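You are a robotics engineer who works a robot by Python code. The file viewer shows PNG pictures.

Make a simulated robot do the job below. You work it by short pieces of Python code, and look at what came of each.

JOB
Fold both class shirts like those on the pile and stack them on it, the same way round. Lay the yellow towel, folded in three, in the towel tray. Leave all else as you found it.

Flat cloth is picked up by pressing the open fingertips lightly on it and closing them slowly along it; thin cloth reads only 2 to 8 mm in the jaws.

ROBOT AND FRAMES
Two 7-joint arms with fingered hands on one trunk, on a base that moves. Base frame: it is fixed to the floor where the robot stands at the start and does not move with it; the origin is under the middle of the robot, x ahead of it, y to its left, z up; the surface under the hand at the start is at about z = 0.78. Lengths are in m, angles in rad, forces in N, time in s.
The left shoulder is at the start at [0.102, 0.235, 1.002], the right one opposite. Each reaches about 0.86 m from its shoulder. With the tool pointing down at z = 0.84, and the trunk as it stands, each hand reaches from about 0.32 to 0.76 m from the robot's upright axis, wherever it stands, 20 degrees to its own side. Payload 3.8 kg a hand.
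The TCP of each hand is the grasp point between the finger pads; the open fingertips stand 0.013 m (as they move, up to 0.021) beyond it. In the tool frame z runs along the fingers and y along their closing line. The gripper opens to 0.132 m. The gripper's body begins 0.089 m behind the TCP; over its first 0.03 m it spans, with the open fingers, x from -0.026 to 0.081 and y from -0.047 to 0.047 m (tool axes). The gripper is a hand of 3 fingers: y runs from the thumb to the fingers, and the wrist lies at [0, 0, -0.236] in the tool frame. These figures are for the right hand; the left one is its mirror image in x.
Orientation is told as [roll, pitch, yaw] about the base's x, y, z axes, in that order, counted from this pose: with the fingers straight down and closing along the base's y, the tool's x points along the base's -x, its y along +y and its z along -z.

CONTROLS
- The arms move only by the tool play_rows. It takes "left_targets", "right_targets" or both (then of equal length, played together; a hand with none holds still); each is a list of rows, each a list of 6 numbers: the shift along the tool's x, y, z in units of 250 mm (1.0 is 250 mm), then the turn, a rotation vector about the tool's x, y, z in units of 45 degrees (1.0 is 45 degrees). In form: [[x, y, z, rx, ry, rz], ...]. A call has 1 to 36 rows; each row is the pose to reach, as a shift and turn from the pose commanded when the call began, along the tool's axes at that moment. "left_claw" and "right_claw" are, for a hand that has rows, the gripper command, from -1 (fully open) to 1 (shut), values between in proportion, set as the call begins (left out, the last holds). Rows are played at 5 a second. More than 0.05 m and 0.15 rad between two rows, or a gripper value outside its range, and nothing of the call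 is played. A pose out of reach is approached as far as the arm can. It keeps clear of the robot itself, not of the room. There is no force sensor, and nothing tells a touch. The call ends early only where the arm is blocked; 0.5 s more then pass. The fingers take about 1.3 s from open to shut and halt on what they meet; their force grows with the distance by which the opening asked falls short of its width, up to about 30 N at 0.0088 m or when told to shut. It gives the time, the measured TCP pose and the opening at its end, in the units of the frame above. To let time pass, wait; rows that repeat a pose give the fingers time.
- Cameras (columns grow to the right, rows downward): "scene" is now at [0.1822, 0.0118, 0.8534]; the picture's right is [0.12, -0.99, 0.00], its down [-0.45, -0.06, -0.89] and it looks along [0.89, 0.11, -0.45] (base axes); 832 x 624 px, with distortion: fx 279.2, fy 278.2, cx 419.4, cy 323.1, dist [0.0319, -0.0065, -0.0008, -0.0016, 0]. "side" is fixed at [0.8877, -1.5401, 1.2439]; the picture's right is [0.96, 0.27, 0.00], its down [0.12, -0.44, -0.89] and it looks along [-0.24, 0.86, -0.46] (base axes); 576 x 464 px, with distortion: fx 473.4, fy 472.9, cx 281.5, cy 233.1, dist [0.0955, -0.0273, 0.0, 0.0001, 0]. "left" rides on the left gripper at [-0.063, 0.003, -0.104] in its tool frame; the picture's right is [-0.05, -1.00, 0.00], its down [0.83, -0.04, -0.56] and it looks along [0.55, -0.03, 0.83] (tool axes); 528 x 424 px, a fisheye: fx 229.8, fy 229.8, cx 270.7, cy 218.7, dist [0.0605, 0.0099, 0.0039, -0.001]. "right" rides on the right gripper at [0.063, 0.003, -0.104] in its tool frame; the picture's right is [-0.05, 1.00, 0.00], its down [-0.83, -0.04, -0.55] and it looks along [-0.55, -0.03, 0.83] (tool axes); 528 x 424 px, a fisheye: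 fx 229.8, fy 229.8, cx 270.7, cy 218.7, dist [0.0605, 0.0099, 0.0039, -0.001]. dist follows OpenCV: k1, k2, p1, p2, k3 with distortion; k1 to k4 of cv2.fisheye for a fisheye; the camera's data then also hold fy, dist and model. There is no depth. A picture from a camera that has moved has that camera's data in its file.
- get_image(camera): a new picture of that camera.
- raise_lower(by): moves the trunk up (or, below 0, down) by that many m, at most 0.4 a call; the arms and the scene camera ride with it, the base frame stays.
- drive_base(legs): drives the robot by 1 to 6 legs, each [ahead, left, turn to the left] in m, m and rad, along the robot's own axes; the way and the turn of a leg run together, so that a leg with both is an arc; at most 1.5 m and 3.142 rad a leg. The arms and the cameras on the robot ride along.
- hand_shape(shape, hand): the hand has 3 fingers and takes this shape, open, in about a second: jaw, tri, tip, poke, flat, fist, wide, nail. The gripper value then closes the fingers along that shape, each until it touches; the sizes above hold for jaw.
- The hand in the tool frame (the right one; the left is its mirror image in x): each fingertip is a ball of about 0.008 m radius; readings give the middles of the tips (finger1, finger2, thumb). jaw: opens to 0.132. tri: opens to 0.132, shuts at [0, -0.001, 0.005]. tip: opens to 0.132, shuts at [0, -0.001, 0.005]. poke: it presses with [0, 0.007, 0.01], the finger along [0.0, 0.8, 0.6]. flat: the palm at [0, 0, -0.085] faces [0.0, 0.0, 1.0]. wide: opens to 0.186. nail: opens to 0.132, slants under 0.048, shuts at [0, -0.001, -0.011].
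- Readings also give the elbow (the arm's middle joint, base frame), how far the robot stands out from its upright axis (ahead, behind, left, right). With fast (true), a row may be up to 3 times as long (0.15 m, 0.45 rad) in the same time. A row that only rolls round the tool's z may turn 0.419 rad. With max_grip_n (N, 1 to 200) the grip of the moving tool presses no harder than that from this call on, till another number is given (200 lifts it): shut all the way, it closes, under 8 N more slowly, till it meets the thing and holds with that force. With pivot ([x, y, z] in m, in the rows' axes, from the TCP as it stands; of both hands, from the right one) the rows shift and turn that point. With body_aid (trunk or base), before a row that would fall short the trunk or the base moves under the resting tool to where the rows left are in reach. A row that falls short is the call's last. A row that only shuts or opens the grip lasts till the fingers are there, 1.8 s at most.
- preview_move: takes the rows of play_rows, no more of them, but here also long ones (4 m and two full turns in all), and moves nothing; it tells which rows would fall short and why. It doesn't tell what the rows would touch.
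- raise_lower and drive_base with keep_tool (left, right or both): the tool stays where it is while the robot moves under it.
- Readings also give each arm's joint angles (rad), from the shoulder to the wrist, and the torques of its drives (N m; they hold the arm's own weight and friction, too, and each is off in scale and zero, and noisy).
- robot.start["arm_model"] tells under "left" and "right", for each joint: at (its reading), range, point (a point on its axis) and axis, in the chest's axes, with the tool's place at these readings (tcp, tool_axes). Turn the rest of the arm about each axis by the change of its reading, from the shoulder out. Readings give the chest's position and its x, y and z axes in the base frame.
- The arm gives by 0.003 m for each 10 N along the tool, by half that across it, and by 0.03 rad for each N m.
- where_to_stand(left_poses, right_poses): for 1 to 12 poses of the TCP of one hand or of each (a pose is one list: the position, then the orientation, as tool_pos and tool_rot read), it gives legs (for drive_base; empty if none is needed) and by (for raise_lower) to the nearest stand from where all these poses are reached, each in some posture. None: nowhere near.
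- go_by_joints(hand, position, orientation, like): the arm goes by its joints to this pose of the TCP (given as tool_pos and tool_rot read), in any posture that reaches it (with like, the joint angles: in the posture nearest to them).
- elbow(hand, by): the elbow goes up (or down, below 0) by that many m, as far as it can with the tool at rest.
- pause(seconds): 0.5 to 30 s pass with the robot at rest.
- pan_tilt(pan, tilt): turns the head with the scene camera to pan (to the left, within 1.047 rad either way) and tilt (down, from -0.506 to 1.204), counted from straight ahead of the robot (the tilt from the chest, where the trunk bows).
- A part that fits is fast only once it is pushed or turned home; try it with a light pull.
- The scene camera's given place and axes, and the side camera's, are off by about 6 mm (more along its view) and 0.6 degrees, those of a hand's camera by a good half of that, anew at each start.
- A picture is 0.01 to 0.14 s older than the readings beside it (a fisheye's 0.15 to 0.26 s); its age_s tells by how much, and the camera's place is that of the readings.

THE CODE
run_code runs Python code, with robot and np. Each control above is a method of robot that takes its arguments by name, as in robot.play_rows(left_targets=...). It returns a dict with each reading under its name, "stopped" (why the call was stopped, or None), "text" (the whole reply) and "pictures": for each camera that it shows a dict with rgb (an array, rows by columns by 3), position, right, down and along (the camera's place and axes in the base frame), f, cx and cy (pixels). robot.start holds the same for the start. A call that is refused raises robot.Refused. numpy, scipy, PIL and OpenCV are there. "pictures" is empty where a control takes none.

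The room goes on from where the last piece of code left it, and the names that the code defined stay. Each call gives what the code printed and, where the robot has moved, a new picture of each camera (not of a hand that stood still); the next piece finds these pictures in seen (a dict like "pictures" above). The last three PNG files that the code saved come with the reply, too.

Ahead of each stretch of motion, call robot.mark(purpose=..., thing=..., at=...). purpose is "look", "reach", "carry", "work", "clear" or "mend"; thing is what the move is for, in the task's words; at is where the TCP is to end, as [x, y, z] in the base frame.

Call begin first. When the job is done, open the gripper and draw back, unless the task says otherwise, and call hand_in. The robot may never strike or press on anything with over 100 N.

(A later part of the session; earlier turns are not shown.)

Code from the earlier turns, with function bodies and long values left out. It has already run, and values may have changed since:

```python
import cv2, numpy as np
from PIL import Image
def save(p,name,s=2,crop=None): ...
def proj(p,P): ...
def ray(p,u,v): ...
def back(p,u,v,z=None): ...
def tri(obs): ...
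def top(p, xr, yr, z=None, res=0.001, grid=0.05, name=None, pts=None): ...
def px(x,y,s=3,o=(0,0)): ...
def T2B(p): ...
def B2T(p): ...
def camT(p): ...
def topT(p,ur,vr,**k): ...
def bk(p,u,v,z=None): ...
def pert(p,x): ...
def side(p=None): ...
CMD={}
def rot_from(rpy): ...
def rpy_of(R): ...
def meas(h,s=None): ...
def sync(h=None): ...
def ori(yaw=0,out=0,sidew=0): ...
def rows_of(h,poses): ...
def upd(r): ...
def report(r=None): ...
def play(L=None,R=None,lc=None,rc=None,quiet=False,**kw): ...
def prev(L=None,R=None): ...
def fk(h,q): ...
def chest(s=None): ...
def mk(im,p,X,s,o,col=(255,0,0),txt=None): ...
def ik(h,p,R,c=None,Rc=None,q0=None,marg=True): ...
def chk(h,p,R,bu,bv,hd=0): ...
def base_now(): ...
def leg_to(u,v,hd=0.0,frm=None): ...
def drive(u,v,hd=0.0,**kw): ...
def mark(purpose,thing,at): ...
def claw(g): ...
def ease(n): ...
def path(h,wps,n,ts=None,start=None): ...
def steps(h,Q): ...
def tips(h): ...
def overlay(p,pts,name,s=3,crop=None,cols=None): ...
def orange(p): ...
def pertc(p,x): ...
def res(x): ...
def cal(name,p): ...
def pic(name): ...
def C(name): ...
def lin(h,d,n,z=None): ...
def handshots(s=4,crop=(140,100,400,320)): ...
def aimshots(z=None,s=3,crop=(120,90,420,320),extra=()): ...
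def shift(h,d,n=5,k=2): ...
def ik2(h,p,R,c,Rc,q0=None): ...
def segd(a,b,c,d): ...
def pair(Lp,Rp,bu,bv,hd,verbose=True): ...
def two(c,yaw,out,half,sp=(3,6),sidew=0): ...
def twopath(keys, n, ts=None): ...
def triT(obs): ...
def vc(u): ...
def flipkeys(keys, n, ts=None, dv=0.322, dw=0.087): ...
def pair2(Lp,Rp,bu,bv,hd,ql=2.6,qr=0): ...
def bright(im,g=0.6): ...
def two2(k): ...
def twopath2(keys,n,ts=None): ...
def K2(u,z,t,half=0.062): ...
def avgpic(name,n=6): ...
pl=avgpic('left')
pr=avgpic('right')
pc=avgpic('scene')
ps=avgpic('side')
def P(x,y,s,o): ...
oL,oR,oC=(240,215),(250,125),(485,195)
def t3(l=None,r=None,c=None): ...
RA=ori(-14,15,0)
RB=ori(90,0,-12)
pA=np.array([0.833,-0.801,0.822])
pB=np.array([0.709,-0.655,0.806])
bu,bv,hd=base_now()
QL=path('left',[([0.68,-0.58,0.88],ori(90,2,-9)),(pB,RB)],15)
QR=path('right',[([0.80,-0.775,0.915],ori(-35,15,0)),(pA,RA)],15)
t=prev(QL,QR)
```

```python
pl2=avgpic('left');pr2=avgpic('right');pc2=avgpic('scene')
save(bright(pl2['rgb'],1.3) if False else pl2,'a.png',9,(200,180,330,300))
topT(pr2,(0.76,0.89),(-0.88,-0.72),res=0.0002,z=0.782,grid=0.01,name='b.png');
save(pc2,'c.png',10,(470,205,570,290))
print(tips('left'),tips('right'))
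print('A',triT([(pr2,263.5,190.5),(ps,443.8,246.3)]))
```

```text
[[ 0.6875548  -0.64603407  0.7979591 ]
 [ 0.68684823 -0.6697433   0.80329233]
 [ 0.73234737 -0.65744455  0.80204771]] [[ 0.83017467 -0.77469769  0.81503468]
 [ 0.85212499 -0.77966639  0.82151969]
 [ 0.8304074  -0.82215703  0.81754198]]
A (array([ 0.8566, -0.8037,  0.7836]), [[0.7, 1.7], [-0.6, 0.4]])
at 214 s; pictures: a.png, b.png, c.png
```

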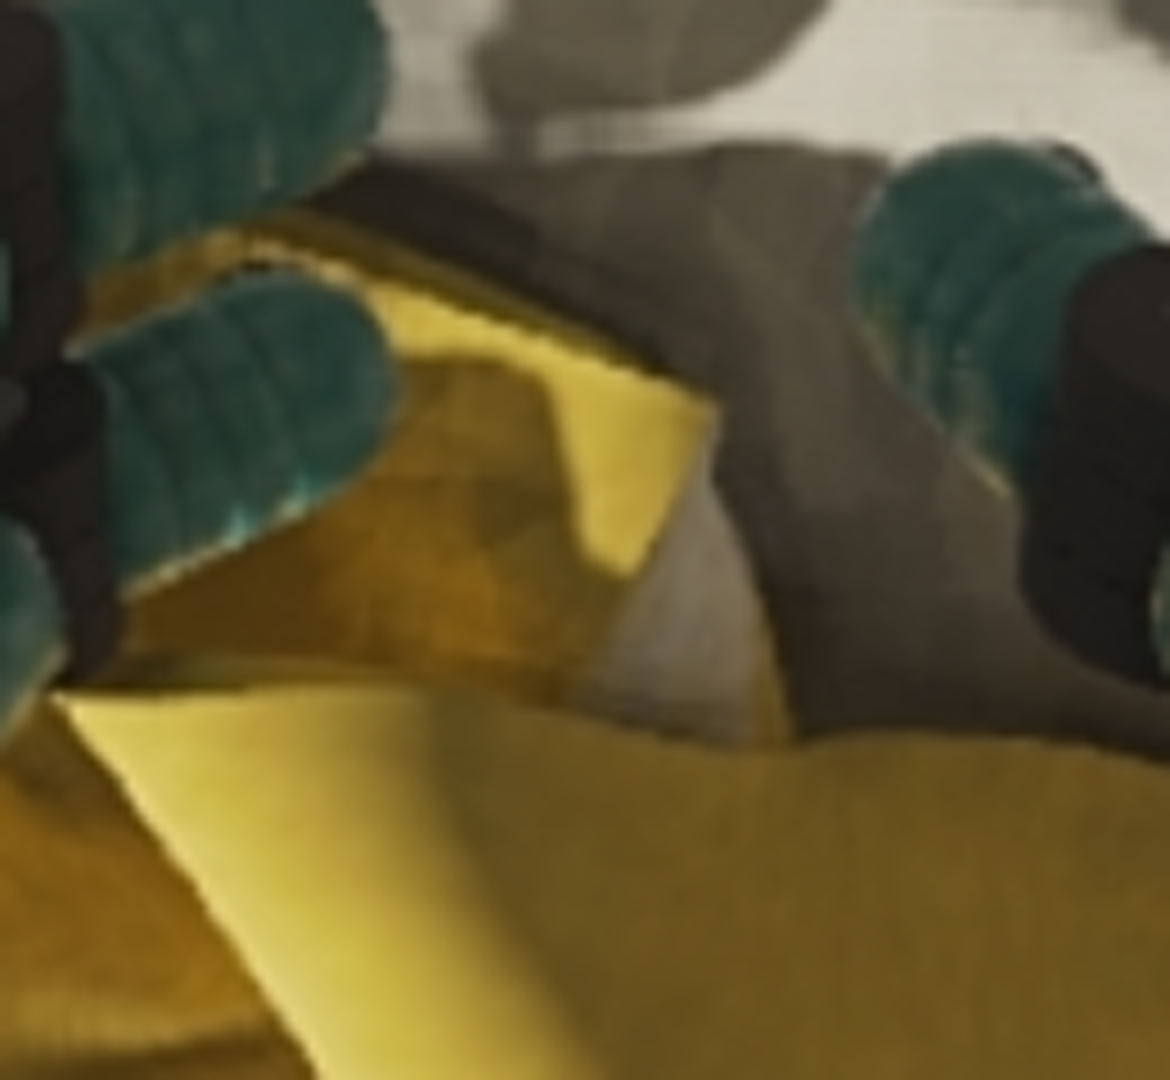

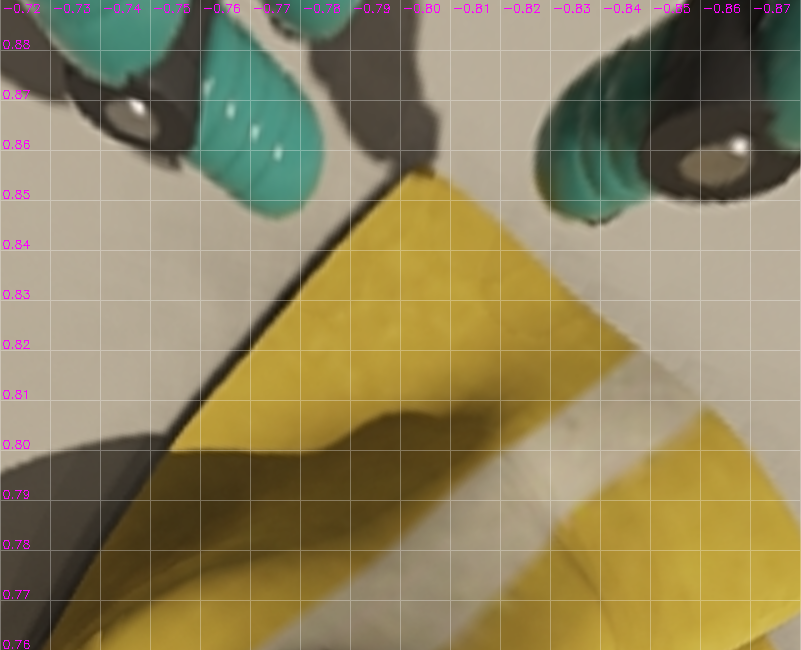

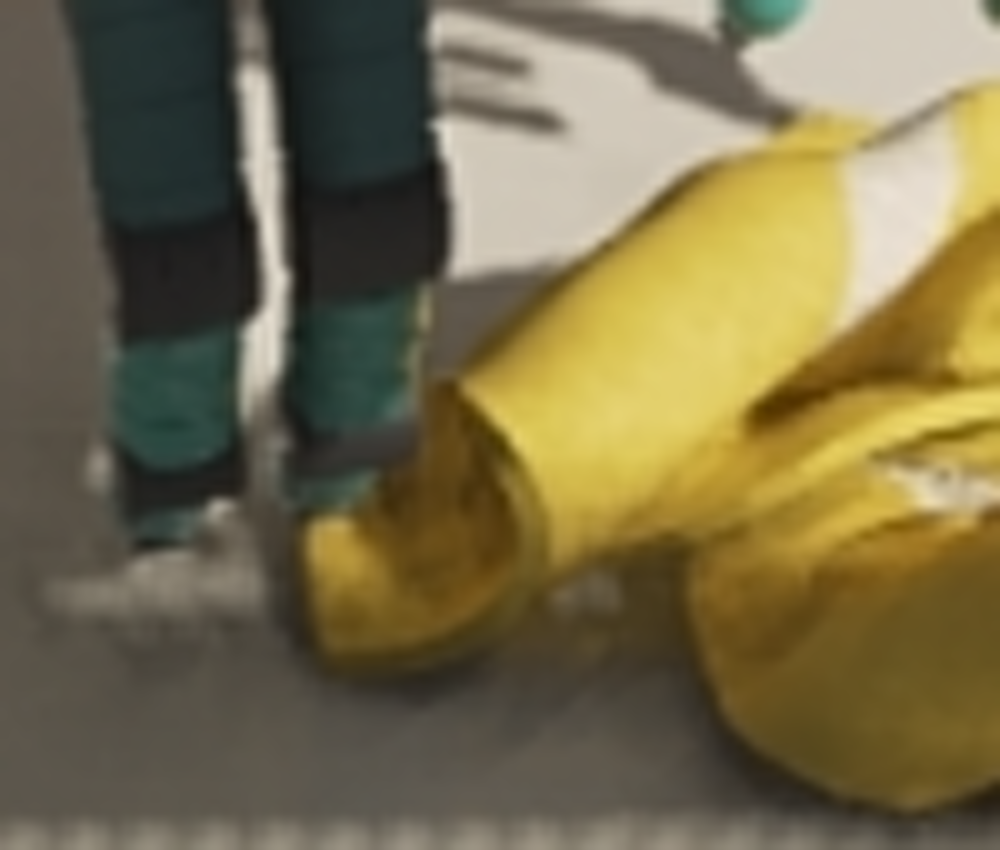

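```python
def enh(rgb,g=0.6): return (255*(rgb/255.)**g).astype(np.uint8)
pl2=avgpic('left',12)
save(enh(pl2['rgb']),'a.png',6,(170,180,380,360))
save(enh(pr['rgb']),'b.png',14,(282,128,352,185))
save(enh(pr2['rgb']),'c.png',2.5,(20,0,460,260))
o=(200,180)
for nm,xy in dict(B=(712,405),g1=(712,460),g2=(755,620),g3=(745,740),y=(790,730),e=(580,690),l1=(280,215),l2=(250,240)).items():
    print(nm,bk(pl2,*P(*xy,9,o),0.782).round(4),bk(pl2,*P(*xy,9,o),0.795).round(4))
print(triT([(pl2,*P(714,407,9,o)),(pr,*P(556,122,7,oR)),(pc,*P(90,318,6,oC))]))
```

```text
B [ 0.7184 -0.6924  0.782 ] [ 0.717  -0.6785  0.795 ]
g1 [ 0.7189 -0.6991  0.782 ] [ 0.7175 -0.6844  0.795 ]
g2 [ 0.7246 -0.721   0.782 ] [ 0.7225 -0.7038  0.795 ]
g3 [ 0.7256 -0.7407  0.782 ] [ 0.7234 -0.7213  0.795 ]
y [ 0.7298 -0.7387  0.782 ] [ 0.7271 -0.7195  0.795 ]
e [ 0.709  -0.7331  0.782 ] [ 0.7087 -0.7145  0.795 ]
l1 [ 0.6847 -0.6737  0.782 ] [ 0.6871 -0.6619  0.795 ]
l2 [ 0.6822 -0.6763  0.782 ] [ 0.685  -0.6642  0.795 ]
(array([ 0.7154, -0.6721,  0.7956]), [[-2.0, -6.6], [0.2, 1.7], [0.3, -1.9]])
at 214 s; pictures: a.png, b.png, c.png
```

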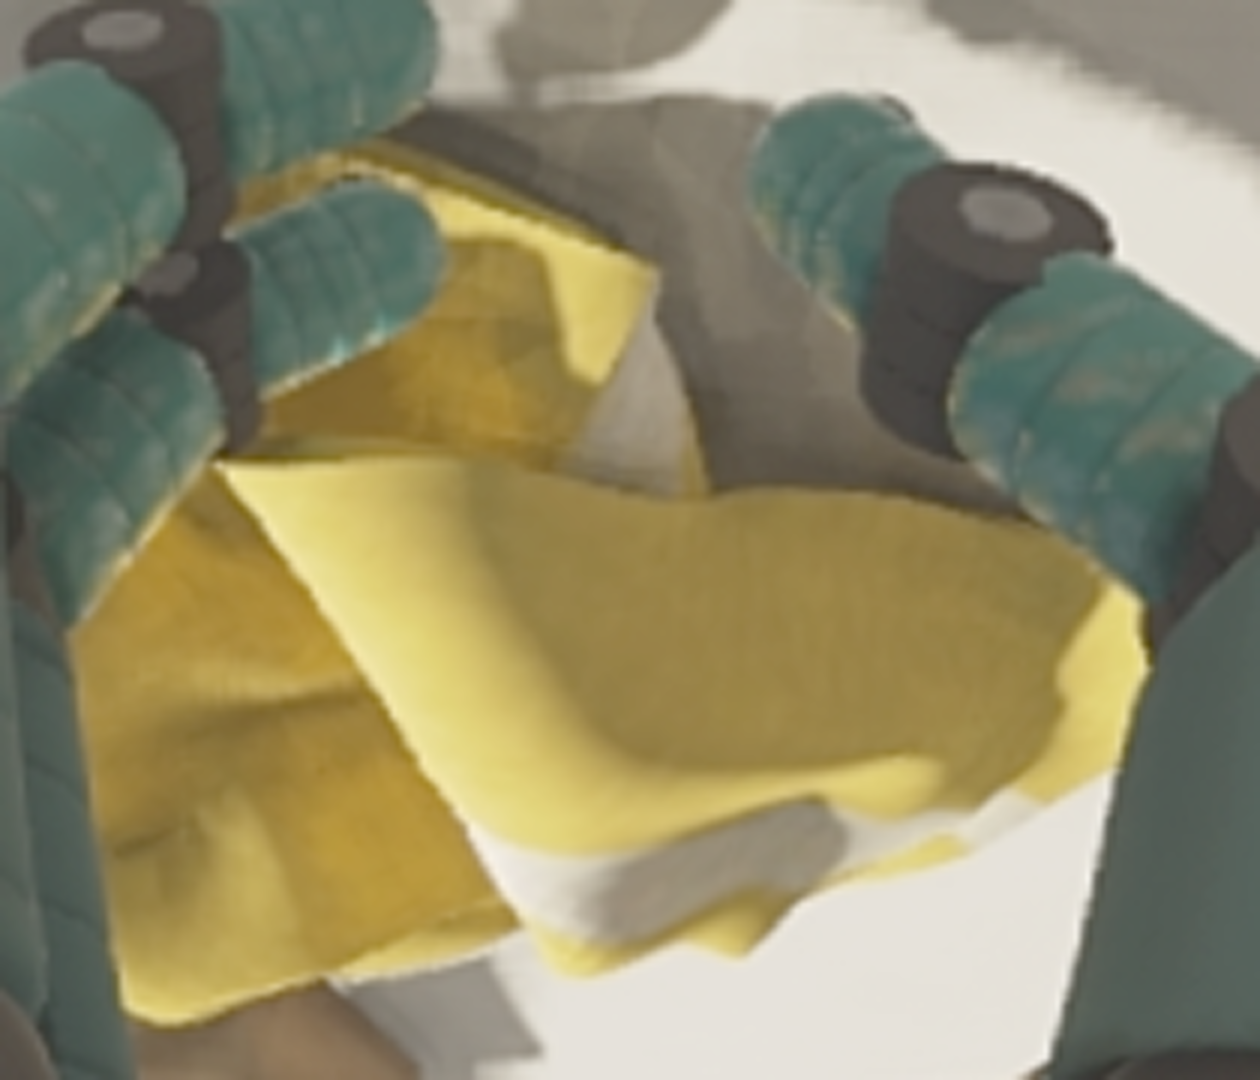

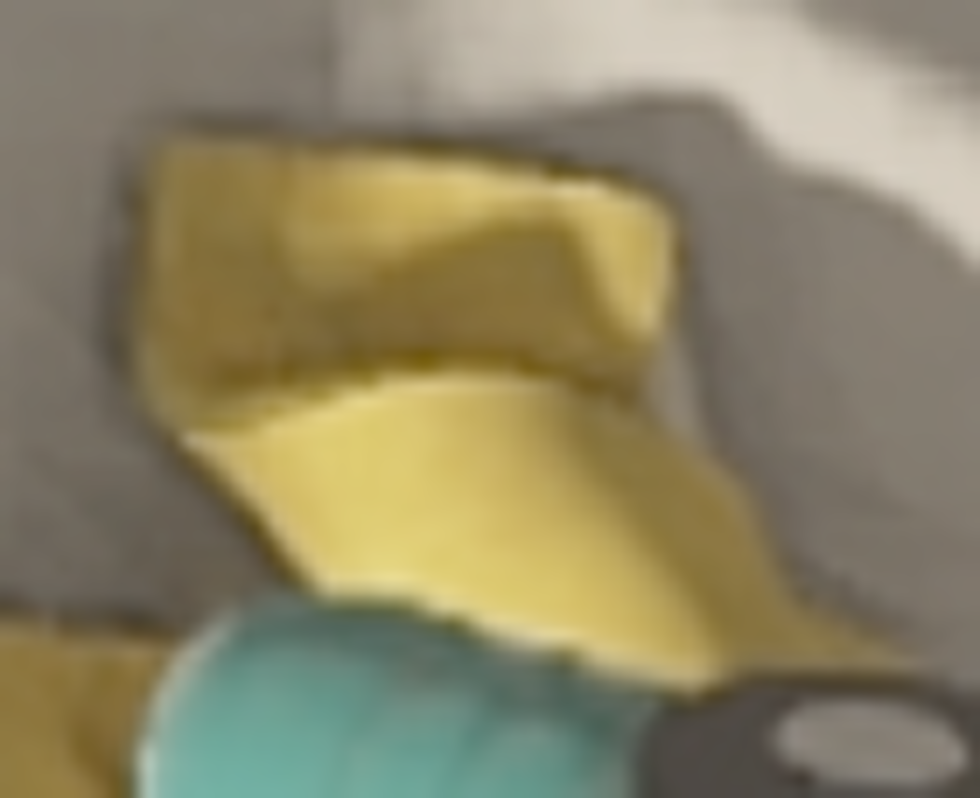

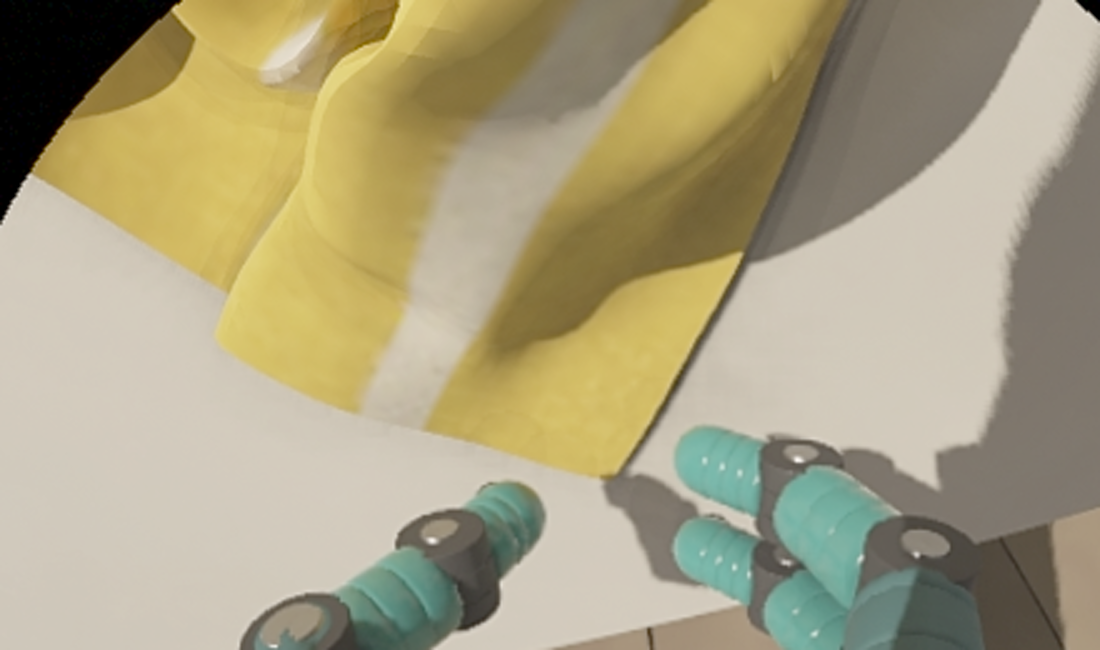

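```python
RA=ori(-14,15,3); gA=np.array([0.8275,-0.8065,0.7935])
QR=path('right',[(gA,RA)],4)
QLall=path('left',[([0.69,-0.60,0.845],ori(90,0,-16)),([0.62,-0.40,0.95],ori(90,10,-50))],13)
mark('reach','yellow towel',gA)
print(steps('left',QLall),prev(QLall,None)[:100])
r=play(QLall[:4],QR)
print(tips('right'))
r=play(QLall[4:],[CMD['right']]*9,None,1,max_grip_n=7)
print(tips('right'))
handshots(3)
```

```text
(np.float64(0.0312), 0.082) every row is in reach
left fingertips at the last pose, as now bent (base frame): [[0.656, -0.298, 0
left uvz [ 0.6878 -0.5943  0.8472] err mm [ 0.1 -0.7 -1.8] angerr 0.002 gap 0.0297 q [ 1.58  0.44 -1.18  1.09 -1.62  1.27  0.95]
right uvz [ 0.8271 -0.8056  0.7983] err mm [-0.4  0.9  4.8] angerr 0.004 gap 0.028 q [ 1.52  0.64 -1.29  0.6   1.52 -1.08 -1.05]
t 216.3 stopped None
[[ 0.82223776 -0.78052873  0.79316841]
 [ 0.84504099 -0.78504592  0.79813505]
 [ 0.82355374 -0.82706392  0.79225491]]
left uvz [ 0.6193 -0.3998  0.9484] err mm [-0.7  0.2 -1.6] angerr 0.003 gap 0.0297 q [ 0.98  1.26 -0.7   1.87 -1.2   0.89  0.67]
right uvz [ 0.8285 -0.8029  0.7986] err mm [1.  3.6 5.1] angerr 0.005 gap 0.0001 q [ 1.52  0.64 -1.29  0.61  1.53 -1.08 -1.05]
t 219.4 stopped None
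[[ 0.82085401 -0.79056343  0.79081108]
 [ 0.8421761  -0.80458454  0.79677909]
 [ 0.82737302 -0.8088338   0.79412714]]
at 219 s; pictures: scene, right, left, side, hands.png
```

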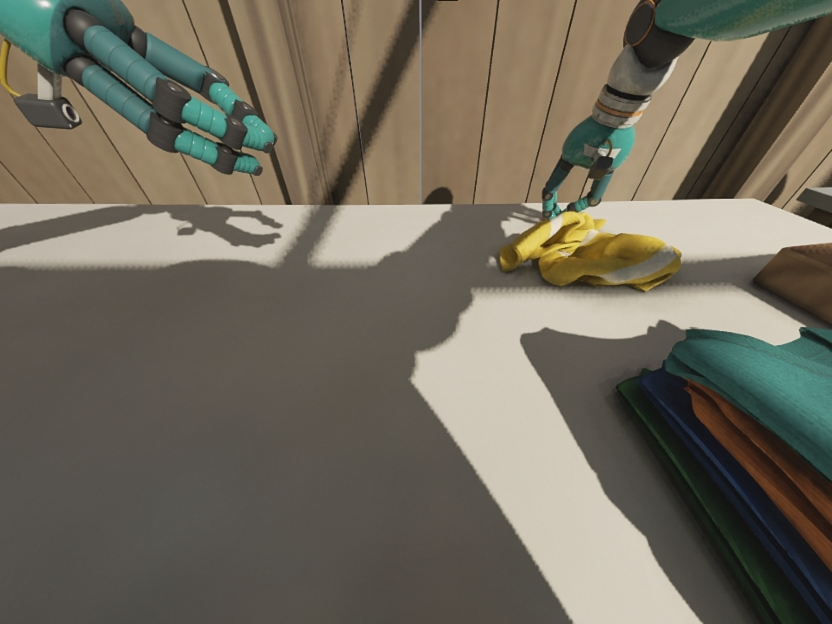

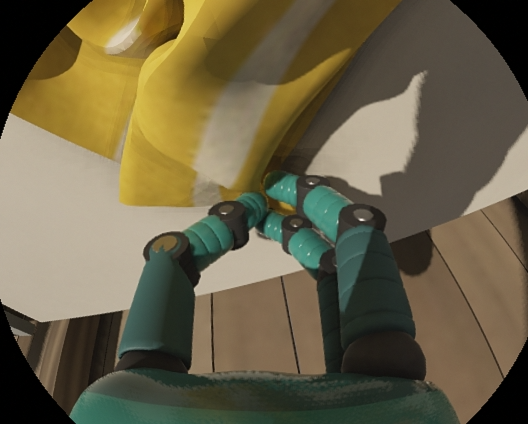

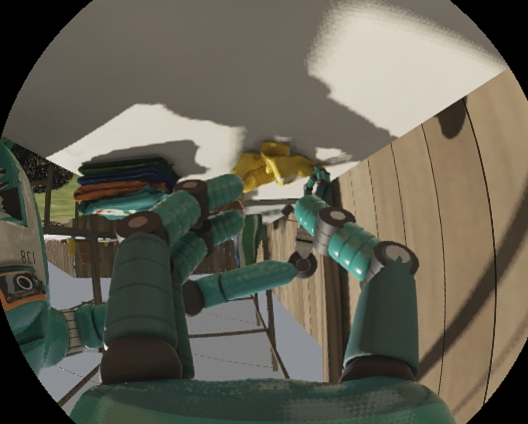

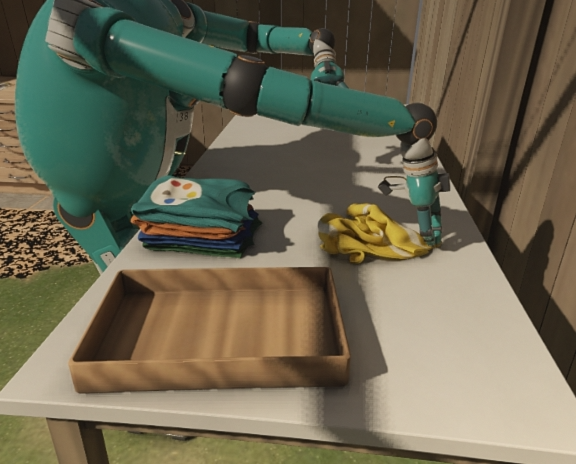

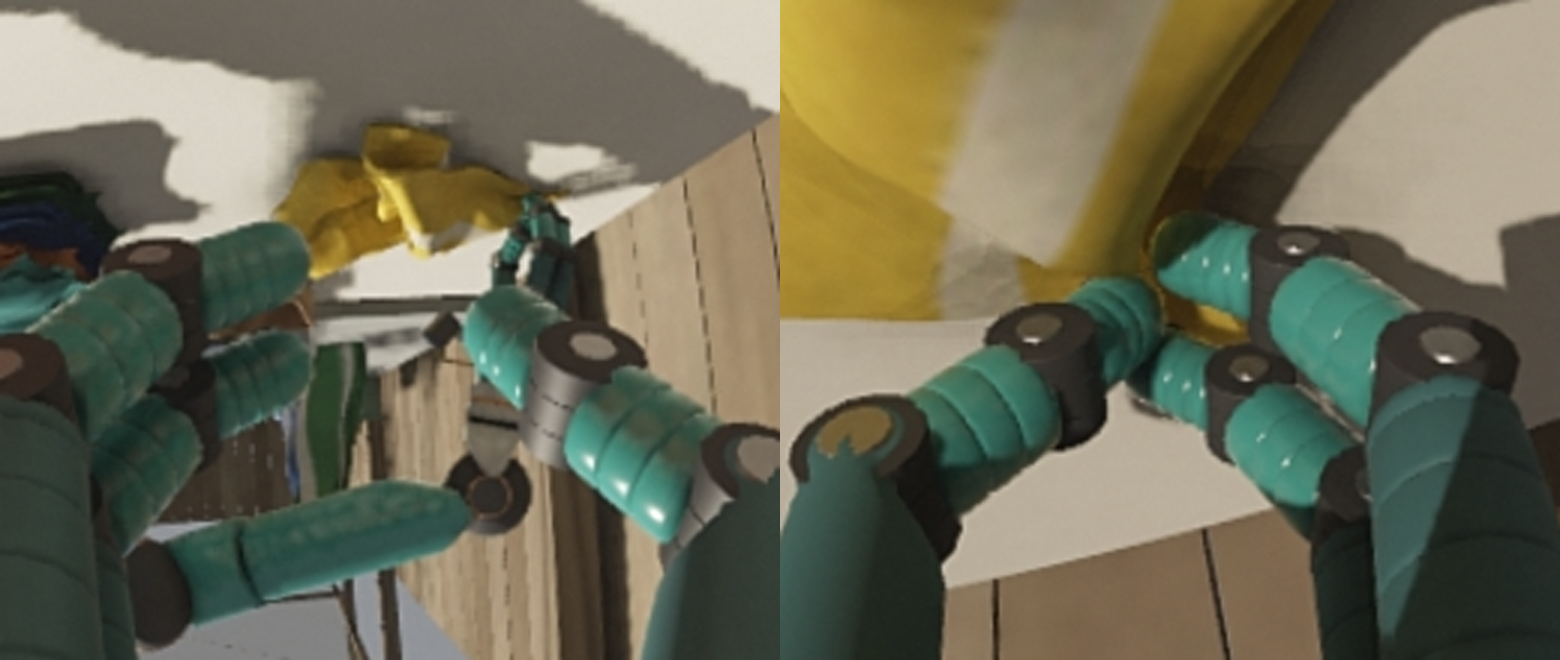

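```python
mark('work','yellow towel',[0.63,-0.58,1.25])
QR=path('right',[([0.826,-0.805,0.815],RA),([0.805,-0.785,0.88],ori(-12,20,2))],6)
r=play(None,QR,None,1,max_grip_n=20)
print(tips('right'))
handshots(3)
```

```text
left uvz [ 0.6215 -0.4     0.9487] err mm [ 1.5 -0.  -1.3] angerr 0.004 gap 0.0297 q [ 0.98  1.26 -0.7   1.87 -1.2   0.9   0.67]
right uvz [ 0.8037 -0.7858  0.8797] err mm [-1.3 -0.8 -0.3] angerr 0.005 gap 0.0001 q [ 1.61  0.9  -1.36  1.15  1.43 -1.11 -0.72]
t 221.1 stopped None
[[ 0.79548267 -0.78018822  0.87209999]
 [ 0.81731472 -0.78536843  0.87973064]
 [ 0.80408482 -0.78745001  0.87700912]]
at 222 s; pictures: scene, right, side, hands.png
```

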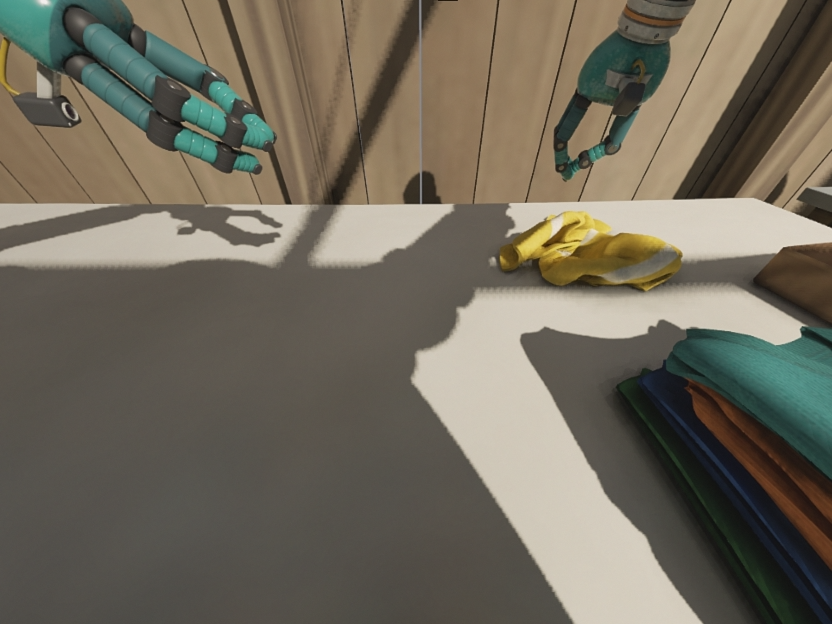

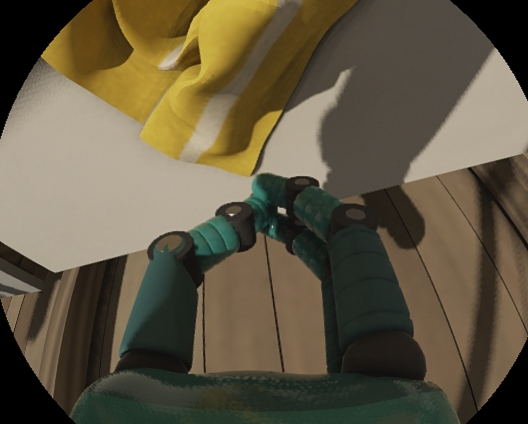

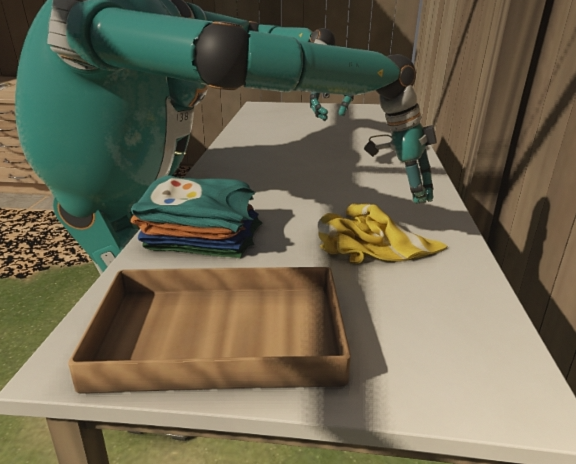

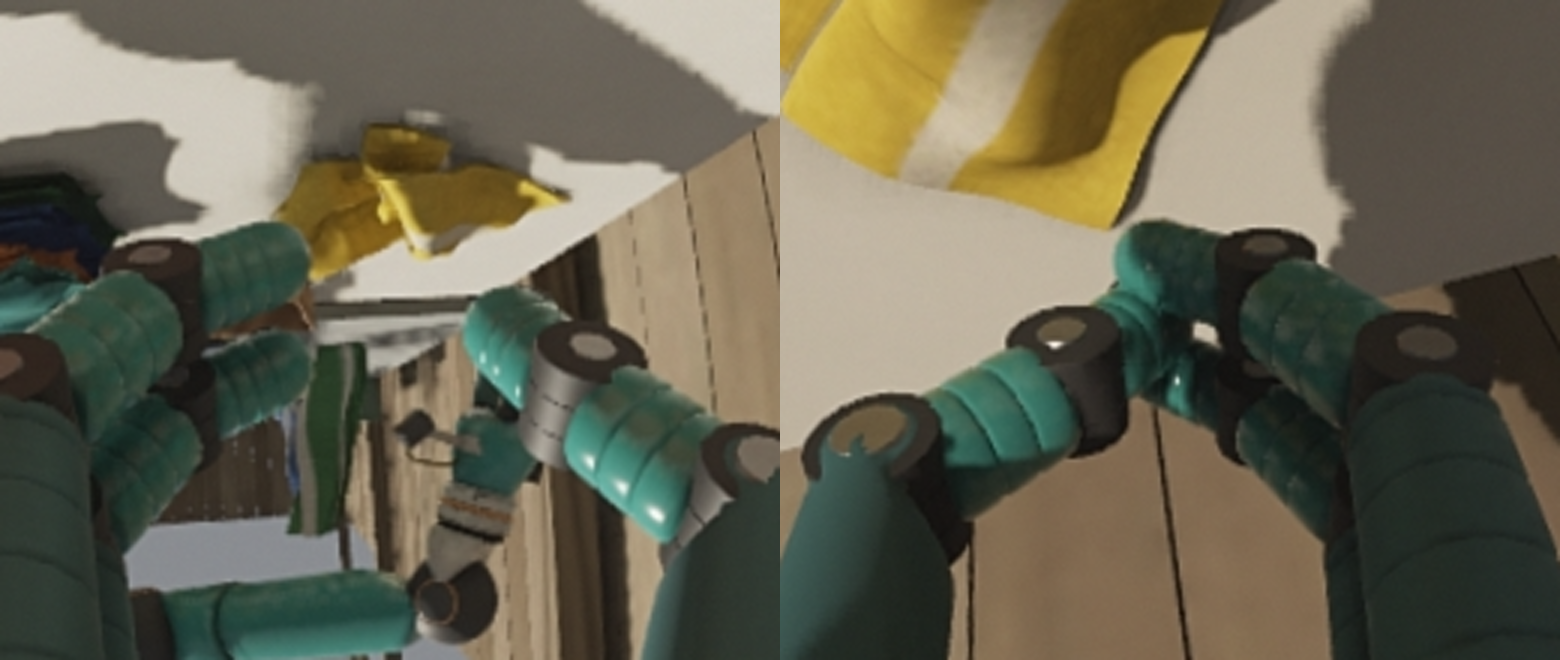

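```python
ps=avgpic('side');pl=avgpic('left');pr=avgpic('right')
im=cv2.resize(enh(ps['rgb'],0.7)[0:330,0:290],None,fx=3.5,fy=3.5,interpolation=cv2.INTER_CUBIC)
bu,bv,hd=base_now()
for z in (0.70,0.78,0.86,0.94):
    for du in (0,0.05,0.1,0.15):
        mk(im,ps,np.array([bu+du,bv,z]),3.5,(0,0),(255,0,0) if z!=0.78 else (255,255,0))
Image.fromarray(im).save('a.png')
save(enh(pl['rgb'],0.7),'b.png',4,(0,60,240,380))
topT(pr,(0.74,0.90),(-0.90,-0.70),res=0.00025,z=0.783,grid=0.01,name='c.png');
for hdg,b_u in ((12,0.125),(16,0.12),(20,0.117),(25,0.11)):
    print(hdg); chk('right',np.array([0.835,-0.785,0.795]),ori(-40,0,0),b_u,-0.56,hdg)
```

```text
12
right [ 0.835 -0.785  0.795] ep 0.000 er 0.00 q [ 1.47  0.67 -1.09  0.37  1.43 -1.38 -0.68] minmarg j4 0.33 elbow [ 0.54 -0.81  1.09]
16
right [ 0.835 -0.785  0.795] ep 0.000 er 0.00 q [ 1.41  0.85 -1.16  0.59  1.52 -1.36 -0.58] minmarg j4 0.55 elbow [ 0.55 -0.84  1.09]
20
right [ 0.835 -0.785  0.795] ep 0.000 er 0.00 q [ 1.35  1.   -1.18  0.74  1.57 -1.34 -0.51] minmarg j6 0.67 elbow [ 0.55 -0.86  1.1 ]
25
right [ 0.835 -0.785  0.795] ep 0.000 er 0.00 q [ 1.26  1.14 -1.15  0.84  1.6  -1.32 -0.47] minmarg j6 0.69 elbow [ 0.56 -0.87  1.1 ]
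at 233 s; pictures: a.png, b.png, c.png
```

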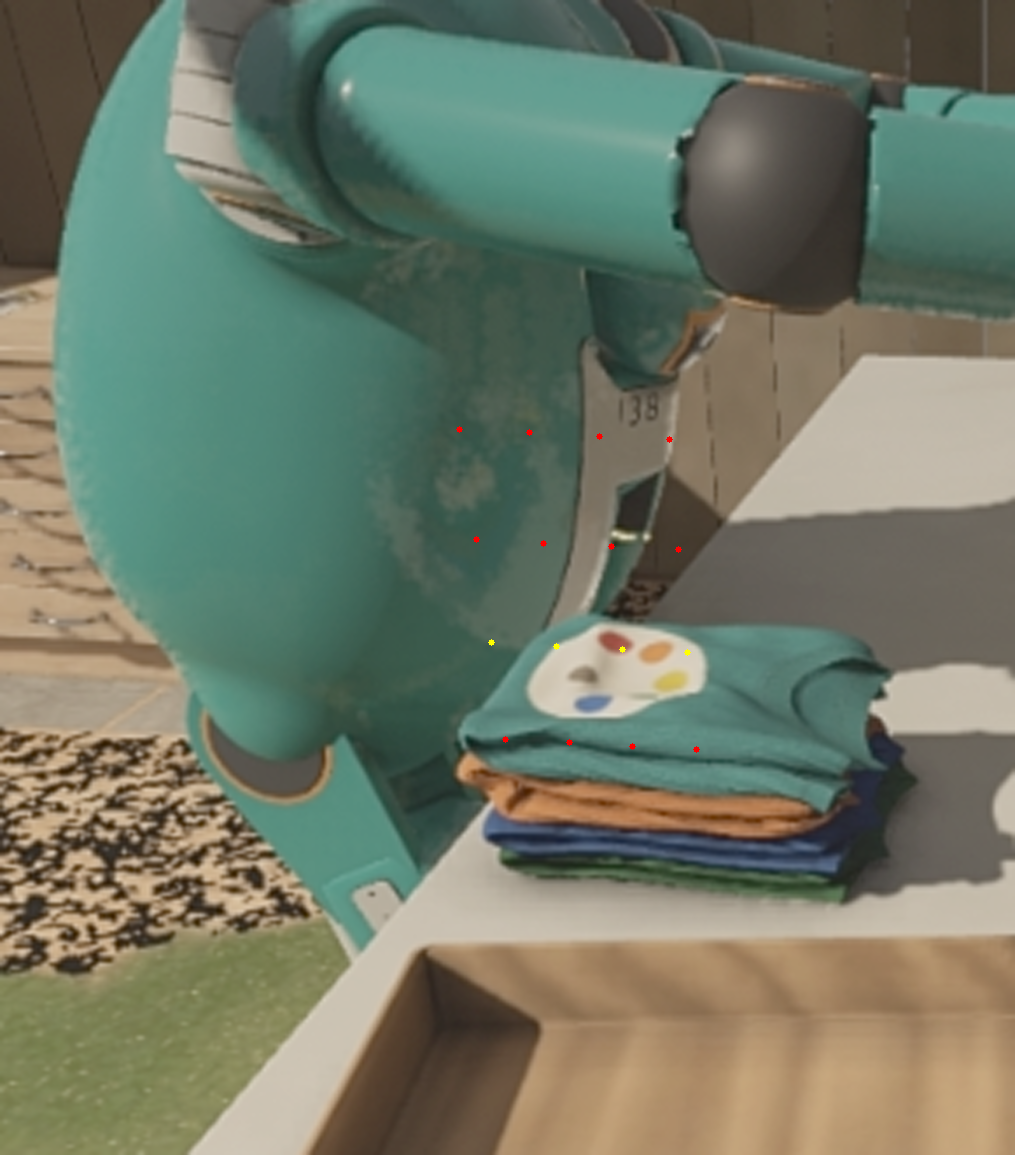

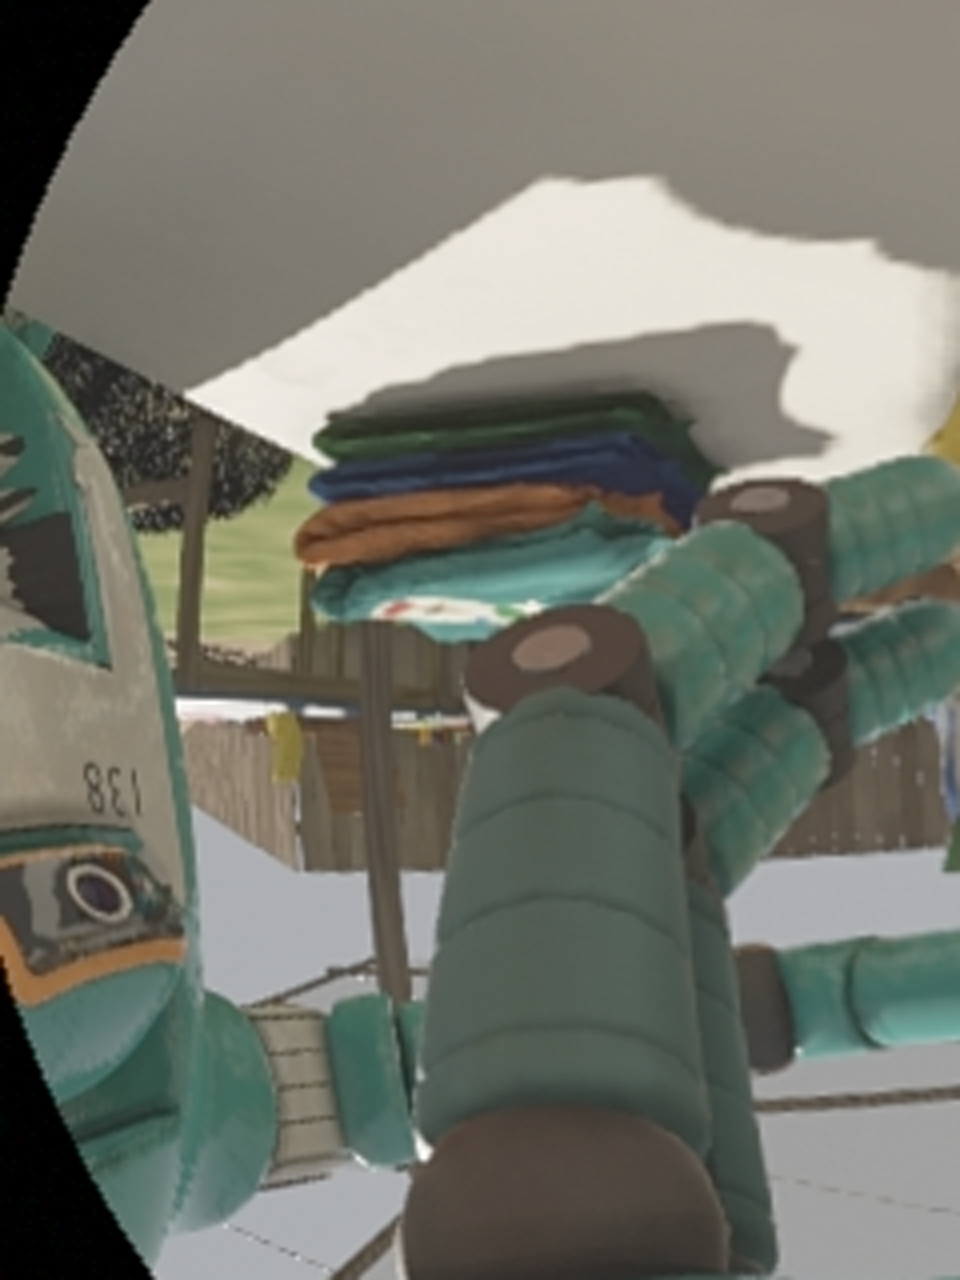

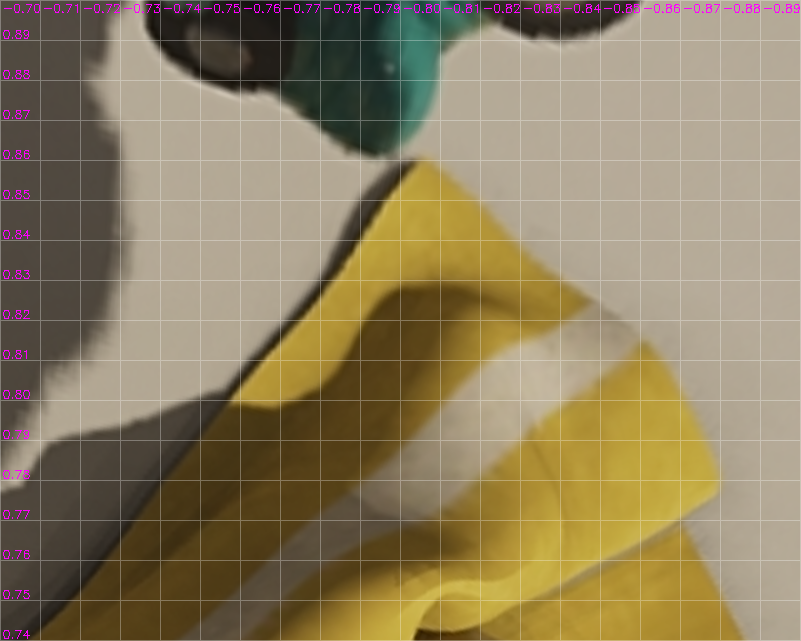

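```python
mark('mend','yellow towel',[0.827,-0.797,0.82])
r=drive(0.121,-0.555,np.radians(14),keep_tool='right')
print(r['text'][:200]); report()
n=np.array([0.63,0.777,0]);e=np.array([-0.777,0.63,0])
edge=np.array([0.860,-0.796,0])+0.026*e-0.002*n
gA=edge-0.022*n; gA[2]=0.7925
RA=ori(-39,0,0)
QR=path('right',[(np.r_[gA[:2],0.822],RA)],6)
t=prev(None,QR+[(gA,RA)]);print(gA,steps('right',QR),t[:200])
if t.startswith('every'):
    r=play(None,QR,None,claw(0.029))
    aimshots(0.783)
```

```text
base [ 0.1143 -0.5527  0.2346] stopped None
clock: 236.7
left_tool_pos: [0.6042, -0.201, 0.947]
left_tool_rot: [-0.176, 0.869, 1.975]
left_finger_gap: 0.0297
left_shape: jaw
left_fingertips: [[-0.0115, 0.0217, 0.005], [0.0128, 0.0224, 0.0047], 
left uvz [ 0.564  -0.2955  0.947 ] err mm [0. 0. 0.] angerr 0.0 gap 0.0297 q [ 0.98  1.26 -0.7   1.87 -1.2   0.9   0.66]
right uvz [ 0.8011 -0.791   0.8787] err mm [0. 0. 0.] angerr 0.0 gap 0.0001 q [ 1.5   1.3  -1.38  1.46  1.42 -1.04 -0.53]
t 236.7 stopped None
[ 0.824678 -0.798268  0.7925  ] (np.float64(0.0133), 0.122) every row is in reach
right fingertips at the last pose, as now bent (base frame): [[0.933, -0.648, 0.789], [0.954, -0.66, 0.789], [0.943, -0.656, 0.791]]
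left uvz [ 0.5638 -0.2955  0.9473] err mm [-0.2  0.   0.3] angerr 0.002 gap 0.0297 q [ 0.98  1.26 -0.7   1.87 -1.2   0.9   0.66]
right uvz [ 0.8276 -0.7991  0.8213] err mm [ 2.9 -0.9 -0.7] angerr 0.005 gap 0.0287 q [ 1.51  0.86 -1.35  0.56  1.68 -1.36 -0.64]
t 239.2 stopped None
at 239 s; pictures: scene, right, left, side, hands.png
```

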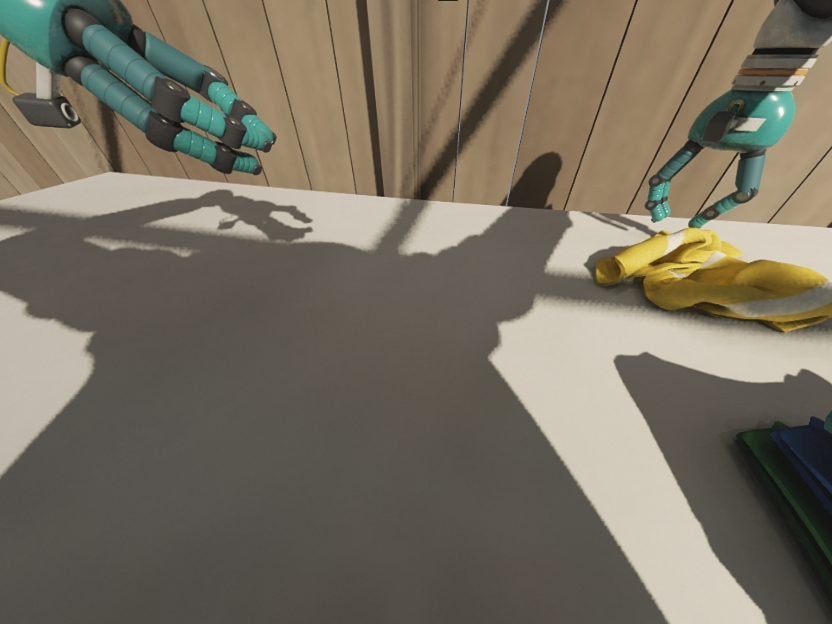

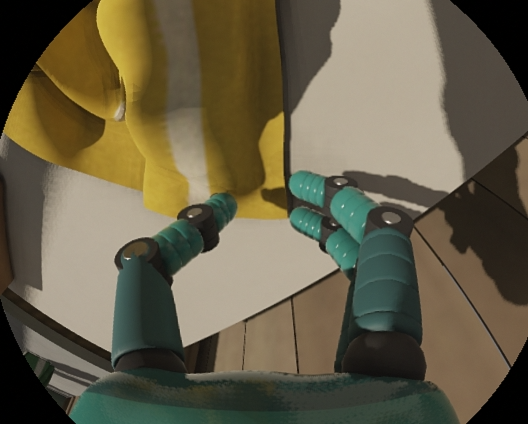

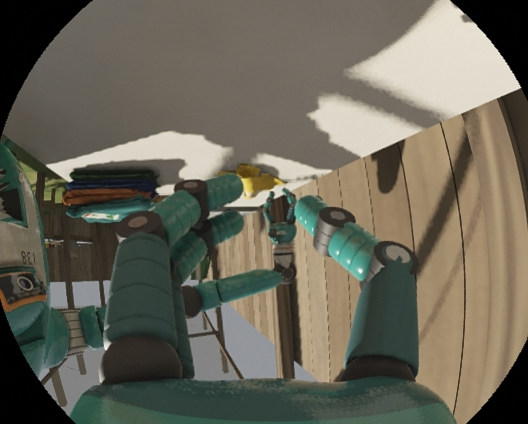

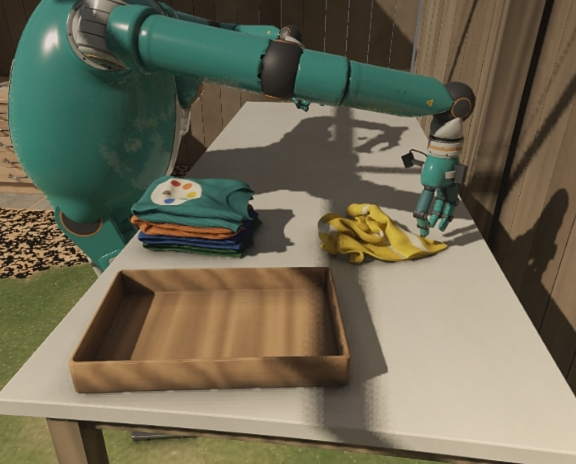

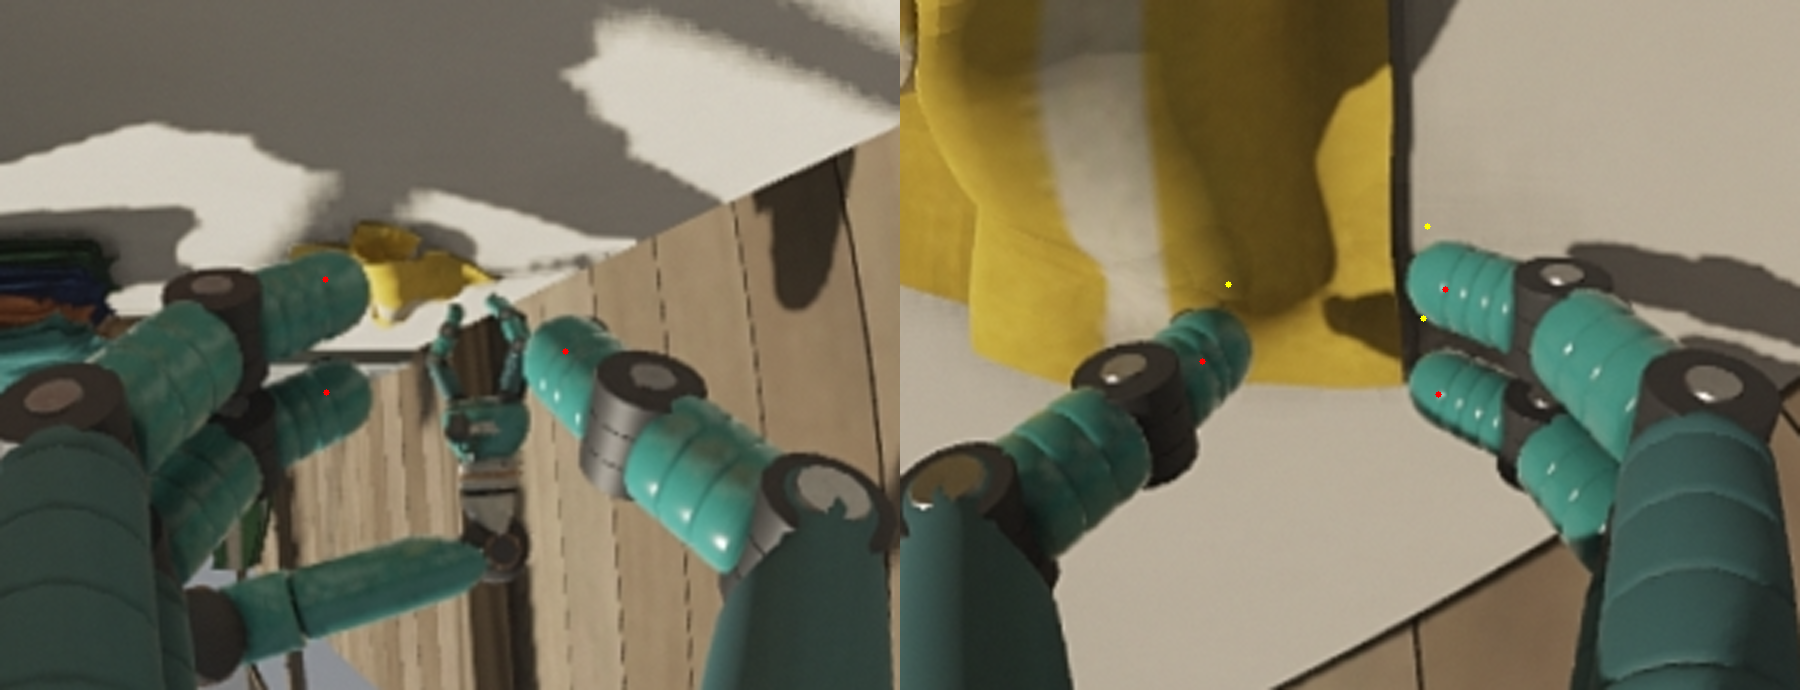

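```python
gA=gA-0.005*n
r=play(None,path('right',[(gA,RA)],3),quiet=True)
report();print(tips('right'))
r=play(None,shift('right',-0.012*n,5,2),None,1,max_grip_n=7)
print(tips('right'))
p=pic('right');save(enh(p['rgb'],0.8),'a.png',4,(140,80,400,300))
p=pic('side');save(enh(p['rgb'],0.8),'b.png',8,(370,195,470,275))
```

```text
left uvz [ 0.564  -0.2966  0.9485] err mm [-0.1 -1.1  1.5] angerr 0.001 gap 0.0297 q [ 0.98  1.26 -0.7   1.87 -1.2   0.9   0.66]
right uvz [ 0.8224 -0.8038  0.7982] err mm [ 0.9 -1.7  5.7] angerr 0.005 gap 0.0298 q [ 1.47  0.83 -1.34  0.53  1.67 -1.32 -0.66]
t 240.3 stopped None
[[ 0.82791916 -0.77854236  0.79283425]
 [ 0.84545851 -0.79231431  0.79400234]
 [ 0.80845722 -0.82048046  0.79563402]]
left uvz [ 0.5641 -0.2964  0.9487] err mm [ 0.1 -0.9  1.7] angerr 0.001 gap 0.0297 q [ 0.98  1.26 -0.7   1.87 -1.2   0.9   0.66]
right uvz [ 0.8146 -0.8137  0.7993] err mm [ 0.6 -2.2  6.8] angerr 0.004 gap 0.0003 q [ 1.45  0.9  -1.33  0.65  1.66 -1.31 -0.61]
t 241.8 stopped None
[[ 0.81006893 -0.80011642  0.79378685]
 [ 0.82828059 -0.81513679  0.79185707]
 [ 0.80759607 -0.8228403   0.79596643]]
at 242 s; pictures: scene, right, side, a.png, b.png
```

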